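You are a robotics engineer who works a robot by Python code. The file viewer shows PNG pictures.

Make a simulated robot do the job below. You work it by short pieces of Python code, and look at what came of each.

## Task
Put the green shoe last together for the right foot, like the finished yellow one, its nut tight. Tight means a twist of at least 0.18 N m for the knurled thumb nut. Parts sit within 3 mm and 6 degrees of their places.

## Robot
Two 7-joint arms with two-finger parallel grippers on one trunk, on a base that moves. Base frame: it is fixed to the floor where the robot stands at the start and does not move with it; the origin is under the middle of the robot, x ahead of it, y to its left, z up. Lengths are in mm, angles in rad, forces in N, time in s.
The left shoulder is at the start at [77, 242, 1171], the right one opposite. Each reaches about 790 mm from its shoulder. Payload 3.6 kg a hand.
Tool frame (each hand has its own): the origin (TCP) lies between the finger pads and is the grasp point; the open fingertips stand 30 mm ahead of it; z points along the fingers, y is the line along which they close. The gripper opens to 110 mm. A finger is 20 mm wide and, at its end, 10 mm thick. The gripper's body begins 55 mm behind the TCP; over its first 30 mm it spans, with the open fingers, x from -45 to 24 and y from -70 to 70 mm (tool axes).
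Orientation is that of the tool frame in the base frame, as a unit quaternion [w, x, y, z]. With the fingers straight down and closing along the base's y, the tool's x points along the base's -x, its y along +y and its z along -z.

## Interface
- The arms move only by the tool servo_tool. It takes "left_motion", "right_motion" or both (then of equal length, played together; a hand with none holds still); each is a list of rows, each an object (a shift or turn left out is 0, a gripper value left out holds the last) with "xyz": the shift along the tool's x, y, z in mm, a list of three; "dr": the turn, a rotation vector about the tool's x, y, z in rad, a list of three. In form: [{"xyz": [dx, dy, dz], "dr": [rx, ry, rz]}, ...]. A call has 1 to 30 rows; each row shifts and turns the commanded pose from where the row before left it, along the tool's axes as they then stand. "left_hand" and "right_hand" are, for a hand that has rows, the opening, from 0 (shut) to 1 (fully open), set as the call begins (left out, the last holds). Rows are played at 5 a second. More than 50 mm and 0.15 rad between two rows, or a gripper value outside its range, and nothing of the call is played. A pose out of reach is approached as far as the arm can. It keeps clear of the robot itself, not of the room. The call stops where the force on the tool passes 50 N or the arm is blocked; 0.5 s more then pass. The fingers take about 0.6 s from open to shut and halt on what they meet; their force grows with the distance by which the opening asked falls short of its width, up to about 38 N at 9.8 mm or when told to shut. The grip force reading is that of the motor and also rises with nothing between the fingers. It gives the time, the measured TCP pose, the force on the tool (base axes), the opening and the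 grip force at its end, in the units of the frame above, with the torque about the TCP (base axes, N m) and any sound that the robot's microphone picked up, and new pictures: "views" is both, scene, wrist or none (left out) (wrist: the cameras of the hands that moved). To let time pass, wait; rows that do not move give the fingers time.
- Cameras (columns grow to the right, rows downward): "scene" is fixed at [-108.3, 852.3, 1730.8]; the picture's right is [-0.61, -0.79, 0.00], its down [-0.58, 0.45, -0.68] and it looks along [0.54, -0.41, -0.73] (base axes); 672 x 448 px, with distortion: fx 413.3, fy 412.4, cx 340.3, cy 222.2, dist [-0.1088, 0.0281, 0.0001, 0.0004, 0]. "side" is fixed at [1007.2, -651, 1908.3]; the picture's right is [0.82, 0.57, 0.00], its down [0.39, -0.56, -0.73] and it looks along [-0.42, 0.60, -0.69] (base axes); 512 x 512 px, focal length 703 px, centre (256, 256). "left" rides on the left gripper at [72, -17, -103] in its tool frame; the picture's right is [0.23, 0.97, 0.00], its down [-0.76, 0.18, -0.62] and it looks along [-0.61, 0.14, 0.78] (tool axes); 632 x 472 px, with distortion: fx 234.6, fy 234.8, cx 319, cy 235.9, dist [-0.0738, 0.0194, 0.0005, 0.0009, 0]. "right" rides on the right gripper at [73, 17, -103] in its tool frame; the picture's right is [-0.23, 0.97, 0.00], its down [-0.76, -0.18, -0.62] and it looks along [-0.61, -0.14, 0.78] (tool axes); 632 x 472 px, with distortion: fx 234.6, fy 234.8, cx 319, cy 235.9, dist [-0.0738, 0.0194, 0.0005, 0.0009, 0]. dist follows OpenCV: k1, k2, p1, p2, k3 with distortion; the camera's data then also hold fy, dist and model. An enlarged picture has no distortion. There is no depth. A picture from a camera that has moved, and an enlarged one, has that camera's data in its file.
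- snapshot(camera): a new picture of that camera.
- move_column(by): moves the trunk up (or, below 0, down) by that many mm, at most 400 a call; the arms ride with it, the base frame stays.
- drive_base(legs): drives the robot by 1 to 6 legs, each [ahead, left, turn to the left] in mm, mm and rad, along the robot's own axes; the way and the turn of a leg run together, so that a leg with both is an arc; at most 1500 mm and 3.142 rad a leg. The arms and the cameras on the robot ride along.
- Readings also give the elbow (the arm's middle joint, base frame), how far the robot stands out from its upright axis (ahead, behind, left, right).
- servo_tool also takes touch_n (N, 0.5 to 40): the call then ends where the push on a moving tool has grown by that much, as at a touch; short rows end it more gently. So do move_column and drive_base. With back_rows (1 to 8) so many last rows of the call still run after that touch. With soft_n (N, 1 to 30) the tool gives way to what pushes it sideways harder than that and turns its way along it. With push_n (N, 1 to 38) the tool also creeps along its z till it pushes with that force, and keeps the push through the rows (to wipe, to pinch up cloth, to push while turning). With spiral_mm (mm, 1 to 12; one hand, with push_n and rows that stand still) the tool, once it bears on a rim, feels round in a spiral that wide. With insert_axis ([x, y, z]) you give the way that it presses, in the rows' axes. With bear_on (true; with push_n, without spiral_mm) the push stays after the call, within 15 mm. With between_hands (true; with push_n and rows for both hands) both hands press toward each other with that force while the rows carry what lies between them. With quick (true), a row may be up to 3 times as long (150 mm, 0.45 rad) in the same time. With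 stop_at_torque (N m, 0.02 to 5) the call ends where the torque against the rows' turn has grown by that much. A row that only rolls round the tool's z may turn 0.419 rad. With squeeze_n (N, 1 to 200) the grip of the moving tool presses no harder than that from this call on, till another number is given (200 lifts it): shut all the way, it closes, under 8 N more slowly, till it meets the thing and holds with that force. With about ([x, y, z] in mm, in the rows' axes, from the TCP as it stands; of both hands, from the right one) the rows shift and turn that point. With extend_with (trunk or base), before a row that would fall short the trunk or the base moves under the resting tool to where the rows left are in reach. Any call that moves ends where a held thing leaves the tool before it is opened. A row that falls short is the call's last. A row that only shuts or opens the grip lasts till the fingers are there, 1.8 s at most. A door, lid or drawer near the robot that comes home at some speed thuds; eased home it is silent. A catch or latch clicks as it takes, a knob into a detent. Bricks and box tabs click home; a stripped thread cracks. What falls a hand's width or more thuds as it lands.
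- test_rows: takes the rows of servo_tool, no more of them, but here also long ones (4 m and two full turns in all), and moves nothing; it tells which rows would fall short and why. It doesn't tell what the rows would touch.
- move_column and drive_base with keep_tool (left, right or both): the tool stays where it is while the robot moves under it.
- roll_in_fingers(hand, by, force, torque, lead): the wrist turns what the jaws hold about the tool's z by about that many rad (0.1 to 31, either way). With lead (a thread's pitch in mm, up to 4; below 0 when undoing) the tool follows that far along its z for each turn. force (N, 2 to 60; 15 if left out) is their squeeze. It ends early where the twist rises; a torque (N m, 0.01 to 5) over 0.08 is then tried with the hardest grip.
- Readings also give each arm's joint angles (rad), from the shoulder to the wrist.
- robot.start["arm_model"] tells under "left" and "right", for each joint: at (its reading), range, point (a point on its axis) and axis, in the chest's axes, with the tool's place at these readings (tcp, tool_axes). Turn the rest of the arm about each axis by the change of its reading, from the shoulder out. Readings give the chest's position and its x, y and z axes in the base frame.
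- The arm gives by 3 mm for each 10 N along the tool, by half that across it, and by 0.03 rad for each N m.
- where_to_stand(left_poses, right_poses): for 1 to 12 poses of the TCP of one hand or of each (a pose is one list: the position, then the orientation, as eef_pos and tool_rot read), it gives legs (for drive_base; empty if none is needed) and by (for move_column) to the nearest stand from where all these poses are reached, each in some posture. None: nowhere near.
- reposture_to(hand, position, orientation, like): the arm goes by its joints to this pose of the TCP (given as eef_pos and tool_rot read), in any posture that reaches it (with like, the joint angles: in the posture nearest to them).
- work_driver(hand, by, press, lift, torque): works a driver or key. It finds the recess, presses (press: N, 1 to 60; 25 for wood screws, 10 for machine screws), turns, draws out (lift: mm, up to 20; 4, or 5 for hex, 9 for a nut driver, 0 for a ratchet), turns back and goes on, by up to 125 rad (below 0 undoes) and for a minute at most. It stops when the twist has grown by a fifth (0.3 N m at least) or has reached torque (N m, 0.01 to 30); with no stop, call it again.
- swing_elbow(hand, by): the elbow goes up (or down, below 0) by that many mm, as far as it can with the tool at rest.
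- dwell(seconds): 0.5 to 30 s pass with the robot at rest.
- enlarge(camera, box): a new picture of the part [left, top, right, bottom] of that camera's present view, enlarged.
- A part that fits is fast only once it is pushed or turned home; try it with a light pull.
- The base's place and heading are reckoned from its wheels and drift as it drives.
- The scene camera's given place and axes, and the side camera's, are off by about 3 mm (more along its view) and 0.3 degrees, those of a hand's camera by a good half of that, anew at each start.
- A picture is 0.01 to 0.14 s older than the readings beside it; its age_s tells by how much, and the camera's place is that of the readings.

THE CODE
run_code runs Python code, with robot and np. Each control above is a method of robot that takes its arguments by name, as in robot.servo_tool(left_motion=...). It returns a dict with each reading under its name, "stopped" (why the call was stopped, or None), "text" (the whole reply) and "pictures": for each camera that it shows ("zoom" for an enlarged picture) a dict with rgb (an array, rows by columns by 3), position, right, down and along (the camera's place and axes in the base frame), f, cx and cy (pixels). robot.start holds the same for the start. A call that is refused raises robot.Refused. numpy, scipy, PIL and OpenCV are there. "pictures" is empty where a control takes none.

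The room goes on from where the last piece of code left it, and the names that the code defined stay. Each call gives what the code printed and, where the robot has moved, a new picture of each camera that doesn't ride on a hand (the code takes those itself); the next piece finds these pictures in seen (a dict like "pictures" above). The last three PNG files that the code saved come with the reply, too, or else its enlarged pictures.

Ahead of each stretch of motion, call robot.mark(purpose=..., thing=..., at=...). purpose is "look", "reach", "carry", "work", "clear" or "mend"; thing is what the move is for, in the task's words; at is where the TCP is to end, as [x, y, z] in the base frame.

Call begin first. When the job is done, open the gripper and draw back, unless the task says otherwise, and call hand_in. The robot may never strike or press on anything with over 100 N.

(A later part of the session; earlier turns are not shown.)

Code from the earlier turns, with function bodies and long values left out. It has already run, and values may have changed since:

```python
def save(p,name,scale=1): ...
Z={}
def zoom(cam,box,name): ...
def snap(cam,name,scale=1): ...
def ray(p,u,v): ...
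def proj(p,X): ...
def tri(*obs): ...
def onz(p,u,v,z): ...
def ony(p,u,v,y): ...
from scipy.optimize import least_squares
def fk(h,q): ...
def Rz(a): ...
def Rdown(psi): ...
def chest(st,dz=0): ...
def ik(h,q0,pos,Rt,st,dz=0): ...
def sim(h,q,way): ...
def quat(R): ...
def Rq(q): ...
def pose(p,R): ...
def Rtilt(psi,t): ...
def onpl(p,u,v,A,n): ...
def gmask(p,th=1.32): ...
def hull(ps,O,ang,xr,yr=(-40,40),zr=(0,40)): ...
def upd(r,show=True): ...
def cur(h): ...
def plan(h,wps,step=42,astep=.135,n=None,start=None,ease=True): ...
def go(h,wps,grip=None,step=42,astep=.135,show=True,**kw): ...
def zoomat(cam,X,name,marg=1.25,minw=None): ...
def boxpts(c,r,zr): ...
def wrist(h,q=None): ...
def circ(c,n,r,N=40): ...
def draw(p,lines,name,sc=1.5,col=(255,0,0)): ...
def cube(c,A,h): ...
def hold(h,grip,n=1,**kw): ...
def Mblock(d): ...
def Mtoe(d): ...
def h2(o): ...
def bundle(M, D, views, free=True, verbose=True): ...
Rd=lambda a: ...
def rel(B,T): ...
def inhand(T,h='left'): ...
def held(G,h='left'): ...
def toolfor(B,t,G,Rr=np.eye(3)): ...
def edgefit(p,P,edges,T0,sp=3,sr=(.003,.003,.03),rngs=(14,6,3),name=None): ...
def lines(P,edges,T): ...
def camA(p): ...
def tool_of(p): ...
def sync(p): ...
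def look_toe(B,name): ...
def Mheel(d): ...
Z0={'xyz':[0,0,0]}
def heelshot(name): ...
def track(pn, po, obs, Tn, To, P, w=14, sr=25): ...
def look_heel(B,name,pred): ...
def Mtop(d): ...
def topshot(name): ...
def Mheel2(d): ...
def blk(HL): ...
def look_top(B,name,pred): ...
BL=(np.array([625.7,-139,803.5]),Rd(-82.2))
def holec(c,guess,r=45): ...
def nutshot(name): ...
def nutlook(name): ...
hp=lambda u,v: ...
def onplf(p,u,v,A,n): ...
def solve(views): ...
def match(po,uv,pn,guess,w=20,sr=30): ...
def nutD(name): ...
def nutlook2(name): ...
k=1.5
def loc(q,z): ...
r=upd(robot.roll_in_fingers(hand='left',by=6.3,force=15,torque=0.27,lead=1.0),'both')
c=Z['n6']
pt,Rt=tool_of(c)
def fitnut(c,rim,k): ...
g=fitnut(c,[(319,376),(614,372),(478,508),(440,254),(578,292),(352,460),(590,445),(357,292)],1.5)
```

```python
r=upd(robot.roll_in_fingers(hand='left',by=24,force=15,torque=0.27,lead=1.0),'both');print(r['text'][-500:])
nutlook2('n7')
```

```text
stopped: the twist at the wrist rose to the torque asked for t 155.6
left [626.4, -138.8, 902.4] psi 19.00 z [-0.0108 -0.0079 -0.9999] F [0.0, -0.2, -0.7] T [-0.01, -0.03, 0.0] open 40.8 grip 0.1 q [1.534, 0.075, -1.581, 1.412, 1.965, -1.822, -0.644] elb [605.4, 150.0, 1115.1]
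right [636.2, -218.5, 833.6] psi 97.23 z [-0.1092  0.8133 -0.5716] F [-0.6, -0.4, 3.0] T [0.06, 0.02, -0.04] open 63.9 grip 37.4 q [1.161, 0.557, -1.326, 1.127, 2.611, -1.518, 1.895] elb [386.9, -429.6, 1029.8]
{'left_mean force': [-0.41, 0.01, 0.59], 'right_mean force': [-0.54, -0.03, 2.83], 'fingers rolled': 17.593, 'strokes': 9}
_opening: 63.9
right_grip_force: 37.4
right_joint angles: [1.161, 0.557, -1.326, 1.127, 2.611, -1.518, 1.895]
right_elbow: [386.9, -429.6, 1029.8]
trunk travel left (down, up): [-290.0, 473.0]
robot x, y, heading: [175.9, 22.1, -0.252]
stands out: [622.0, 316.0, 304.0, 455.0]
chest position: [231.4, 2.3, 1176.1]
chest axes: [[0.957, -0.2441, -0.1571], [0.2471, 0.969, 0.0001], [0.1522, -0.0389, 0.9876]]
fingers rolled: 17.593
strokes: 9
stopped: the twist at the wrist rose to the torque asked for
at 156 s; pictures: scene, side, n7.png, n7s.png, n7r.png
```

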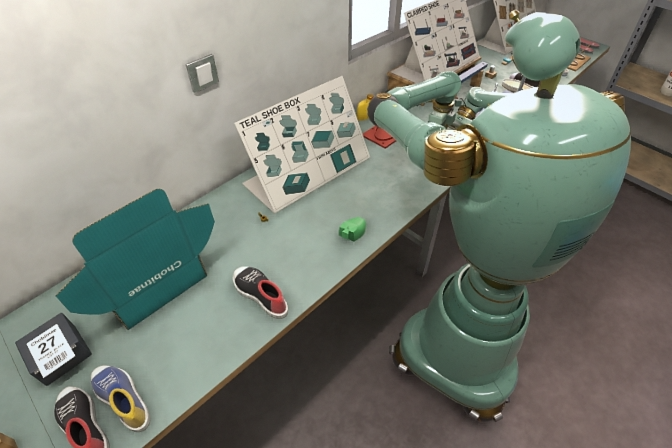

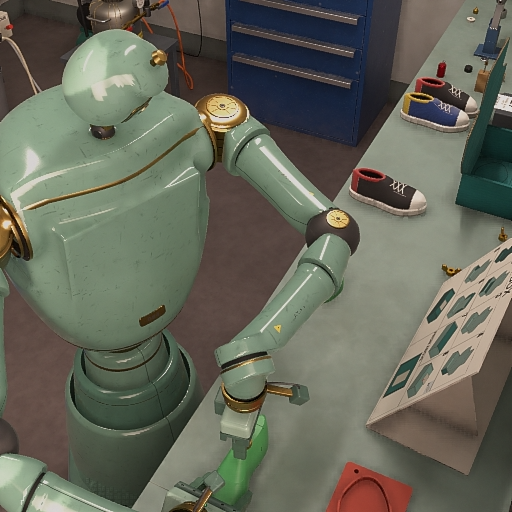

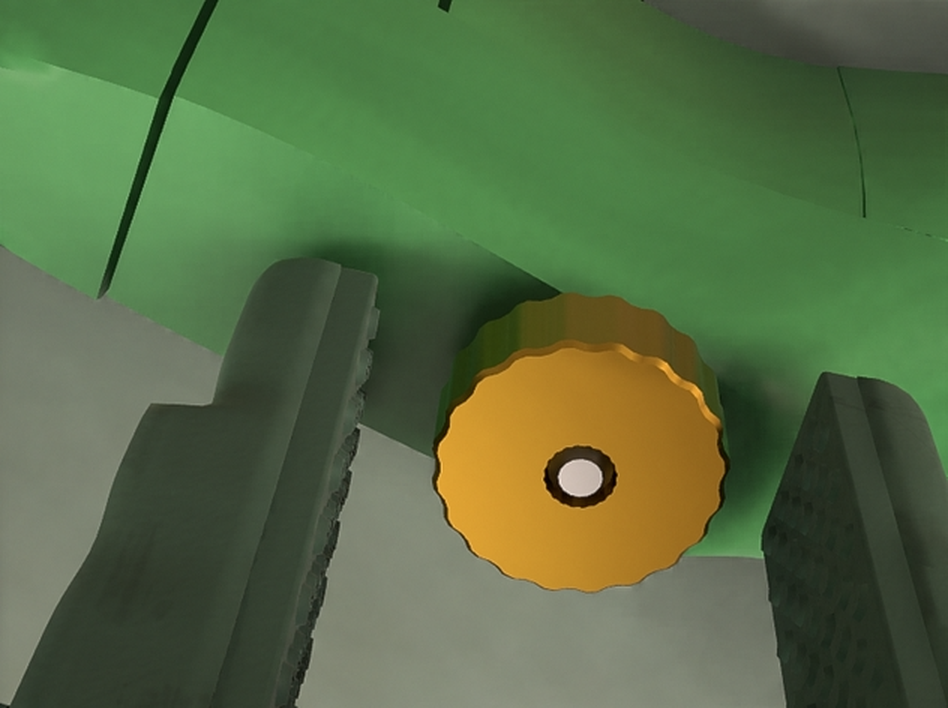

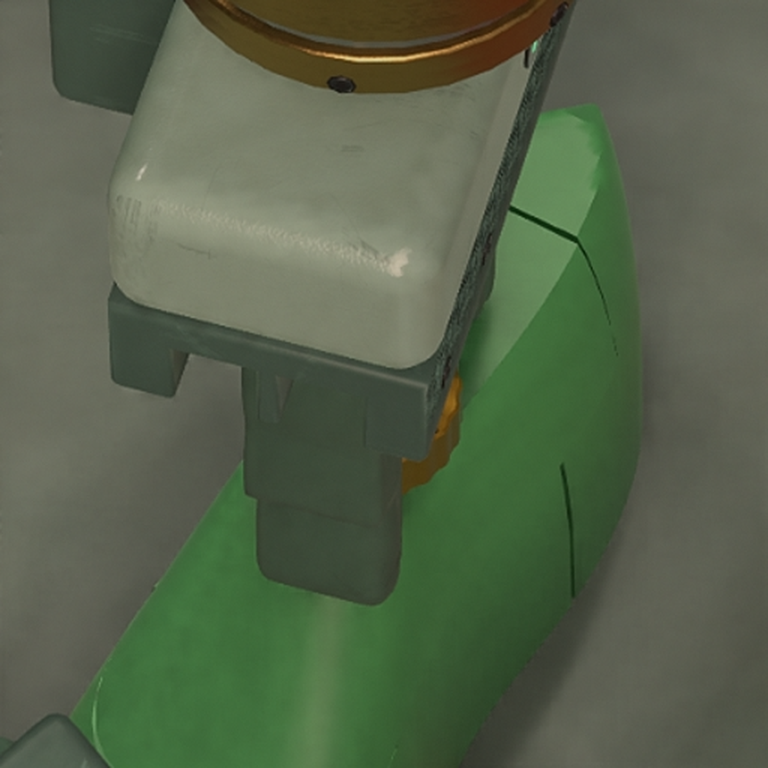

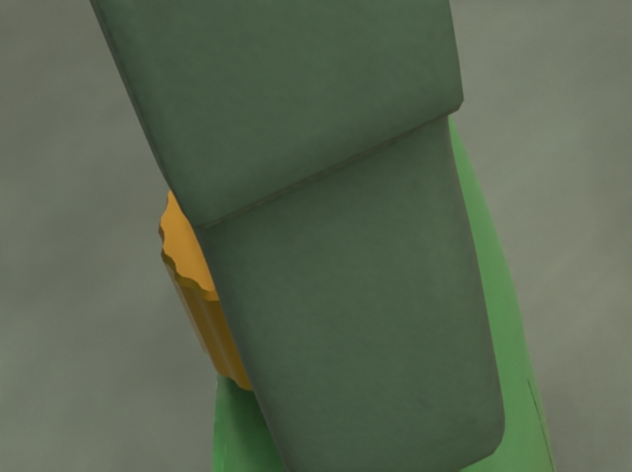

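```python
p,R=cur('left');pr,Rr_=cur('right')
Lw=[(p+[0,2,40],R),(p+[-15,70,95],R),((570,130,1030),R)]
L=plan('left',Lw,step=34);Rr=plan('right',[(pr+[-1,0,60],Rr_),(pr+[-20,-5,125],Rr_),((560,-270,1000),Rtilt(105,42))],n=len(L))
L=[Z0]+L;Rr=[Z0]+Rr
t=robot.test_rows(left_motion=L,right_motion=Rr)['text'];print(len(L),t)
if 'every row is in reach' in t:
    robot.mark(purpose='clear',thing='green shoe last',at=[570,130,1030])
    upd(robot.servo_tool(left_motion=L,right_motion=Rr,right_hand=90/110),'both')
    zoom('side',[185,402,295,512],'a');save(Z['a'],'a.png',2)
    zoomat('right',np.array([[x,y,z] for x in(-75,115) for y in(-35,35) for z in(0,85)])@BL[1].T+BL[0],'b',1.0);save(Z['b'],'b.png',1.5)
    zoom('scene',[345,80,465,180],'c')
```

```text
12 every row is in reach
stopped: None t 158.7
left [570.6, 128.0, 1031.1] psi 19.00 z [-0.0062 -0.0112 -0.9999] F [-0.2, 0.6, 0.6] T [0.0, 0.0, 0.0] open 40.8 grip 0.2 q [1.859, 0.976, -1.527, 2.353, 2.384, -1.974, -0.529] elb [561.3, 418.2, 1200.4]
right [560.0, -267.8, 1000.5] psi 104.84 z [-0.1737  0.6469 -0.7425] F [0.7, -0.1, 0.3] T [0.02, 0.02, -0.01] open 90.0 grip 0.1 q [1.494, 0.932, -1.354, 1.737, 2.67, -1.714, 2.335] elb [329.5, -512.9, 1131.2]
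{"left joints allow a turn about the tool's z of": [3.142, -4.014], "right joints allow a turn about the tool's z of": [0.873, -6.109]}
at 159 s; pictures: scene, side, a.png, b.png, c.png
```

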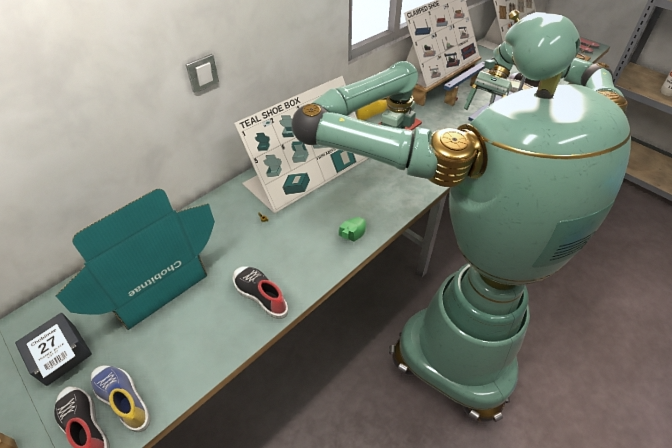

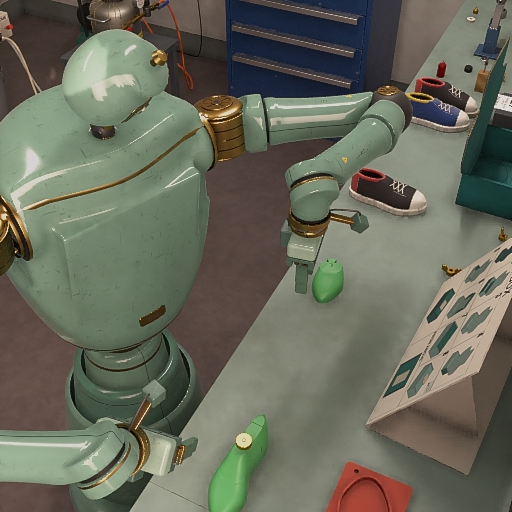

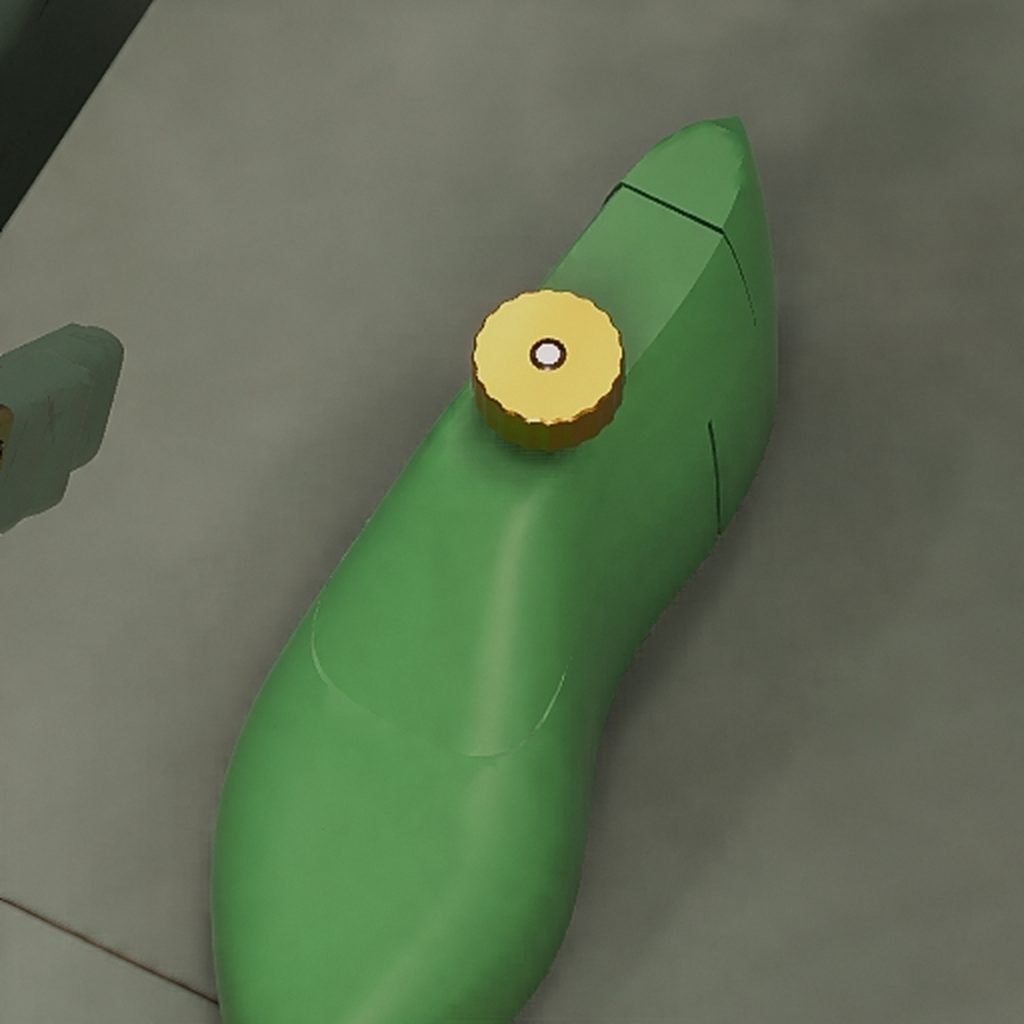

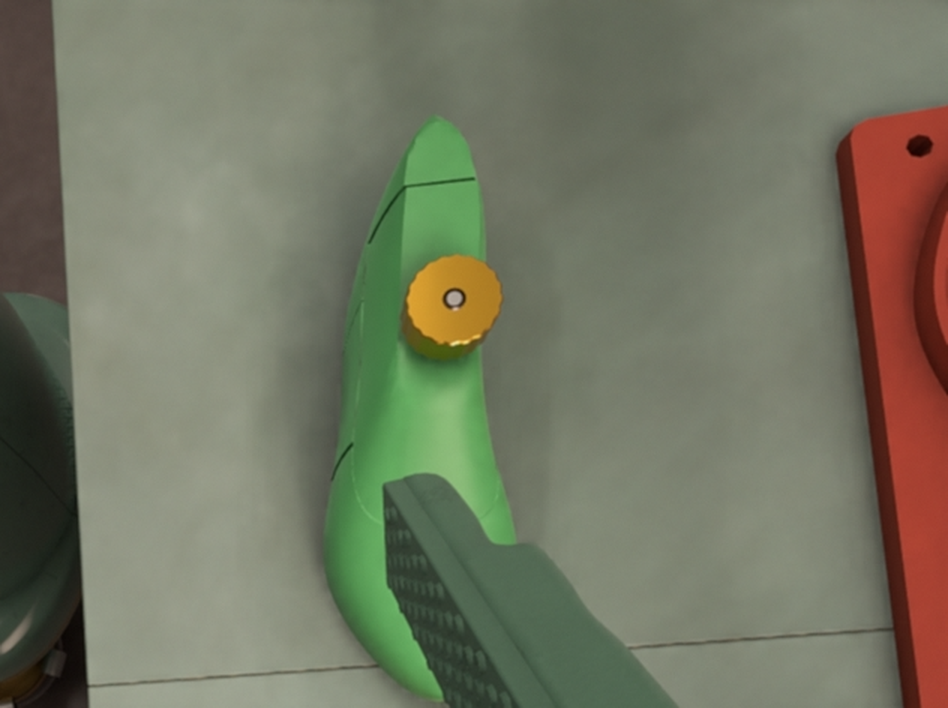

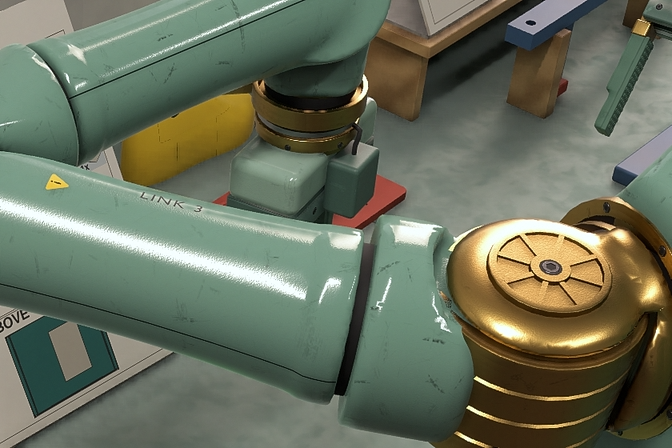

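Request:
hand_in()

```text
Handed in.
```

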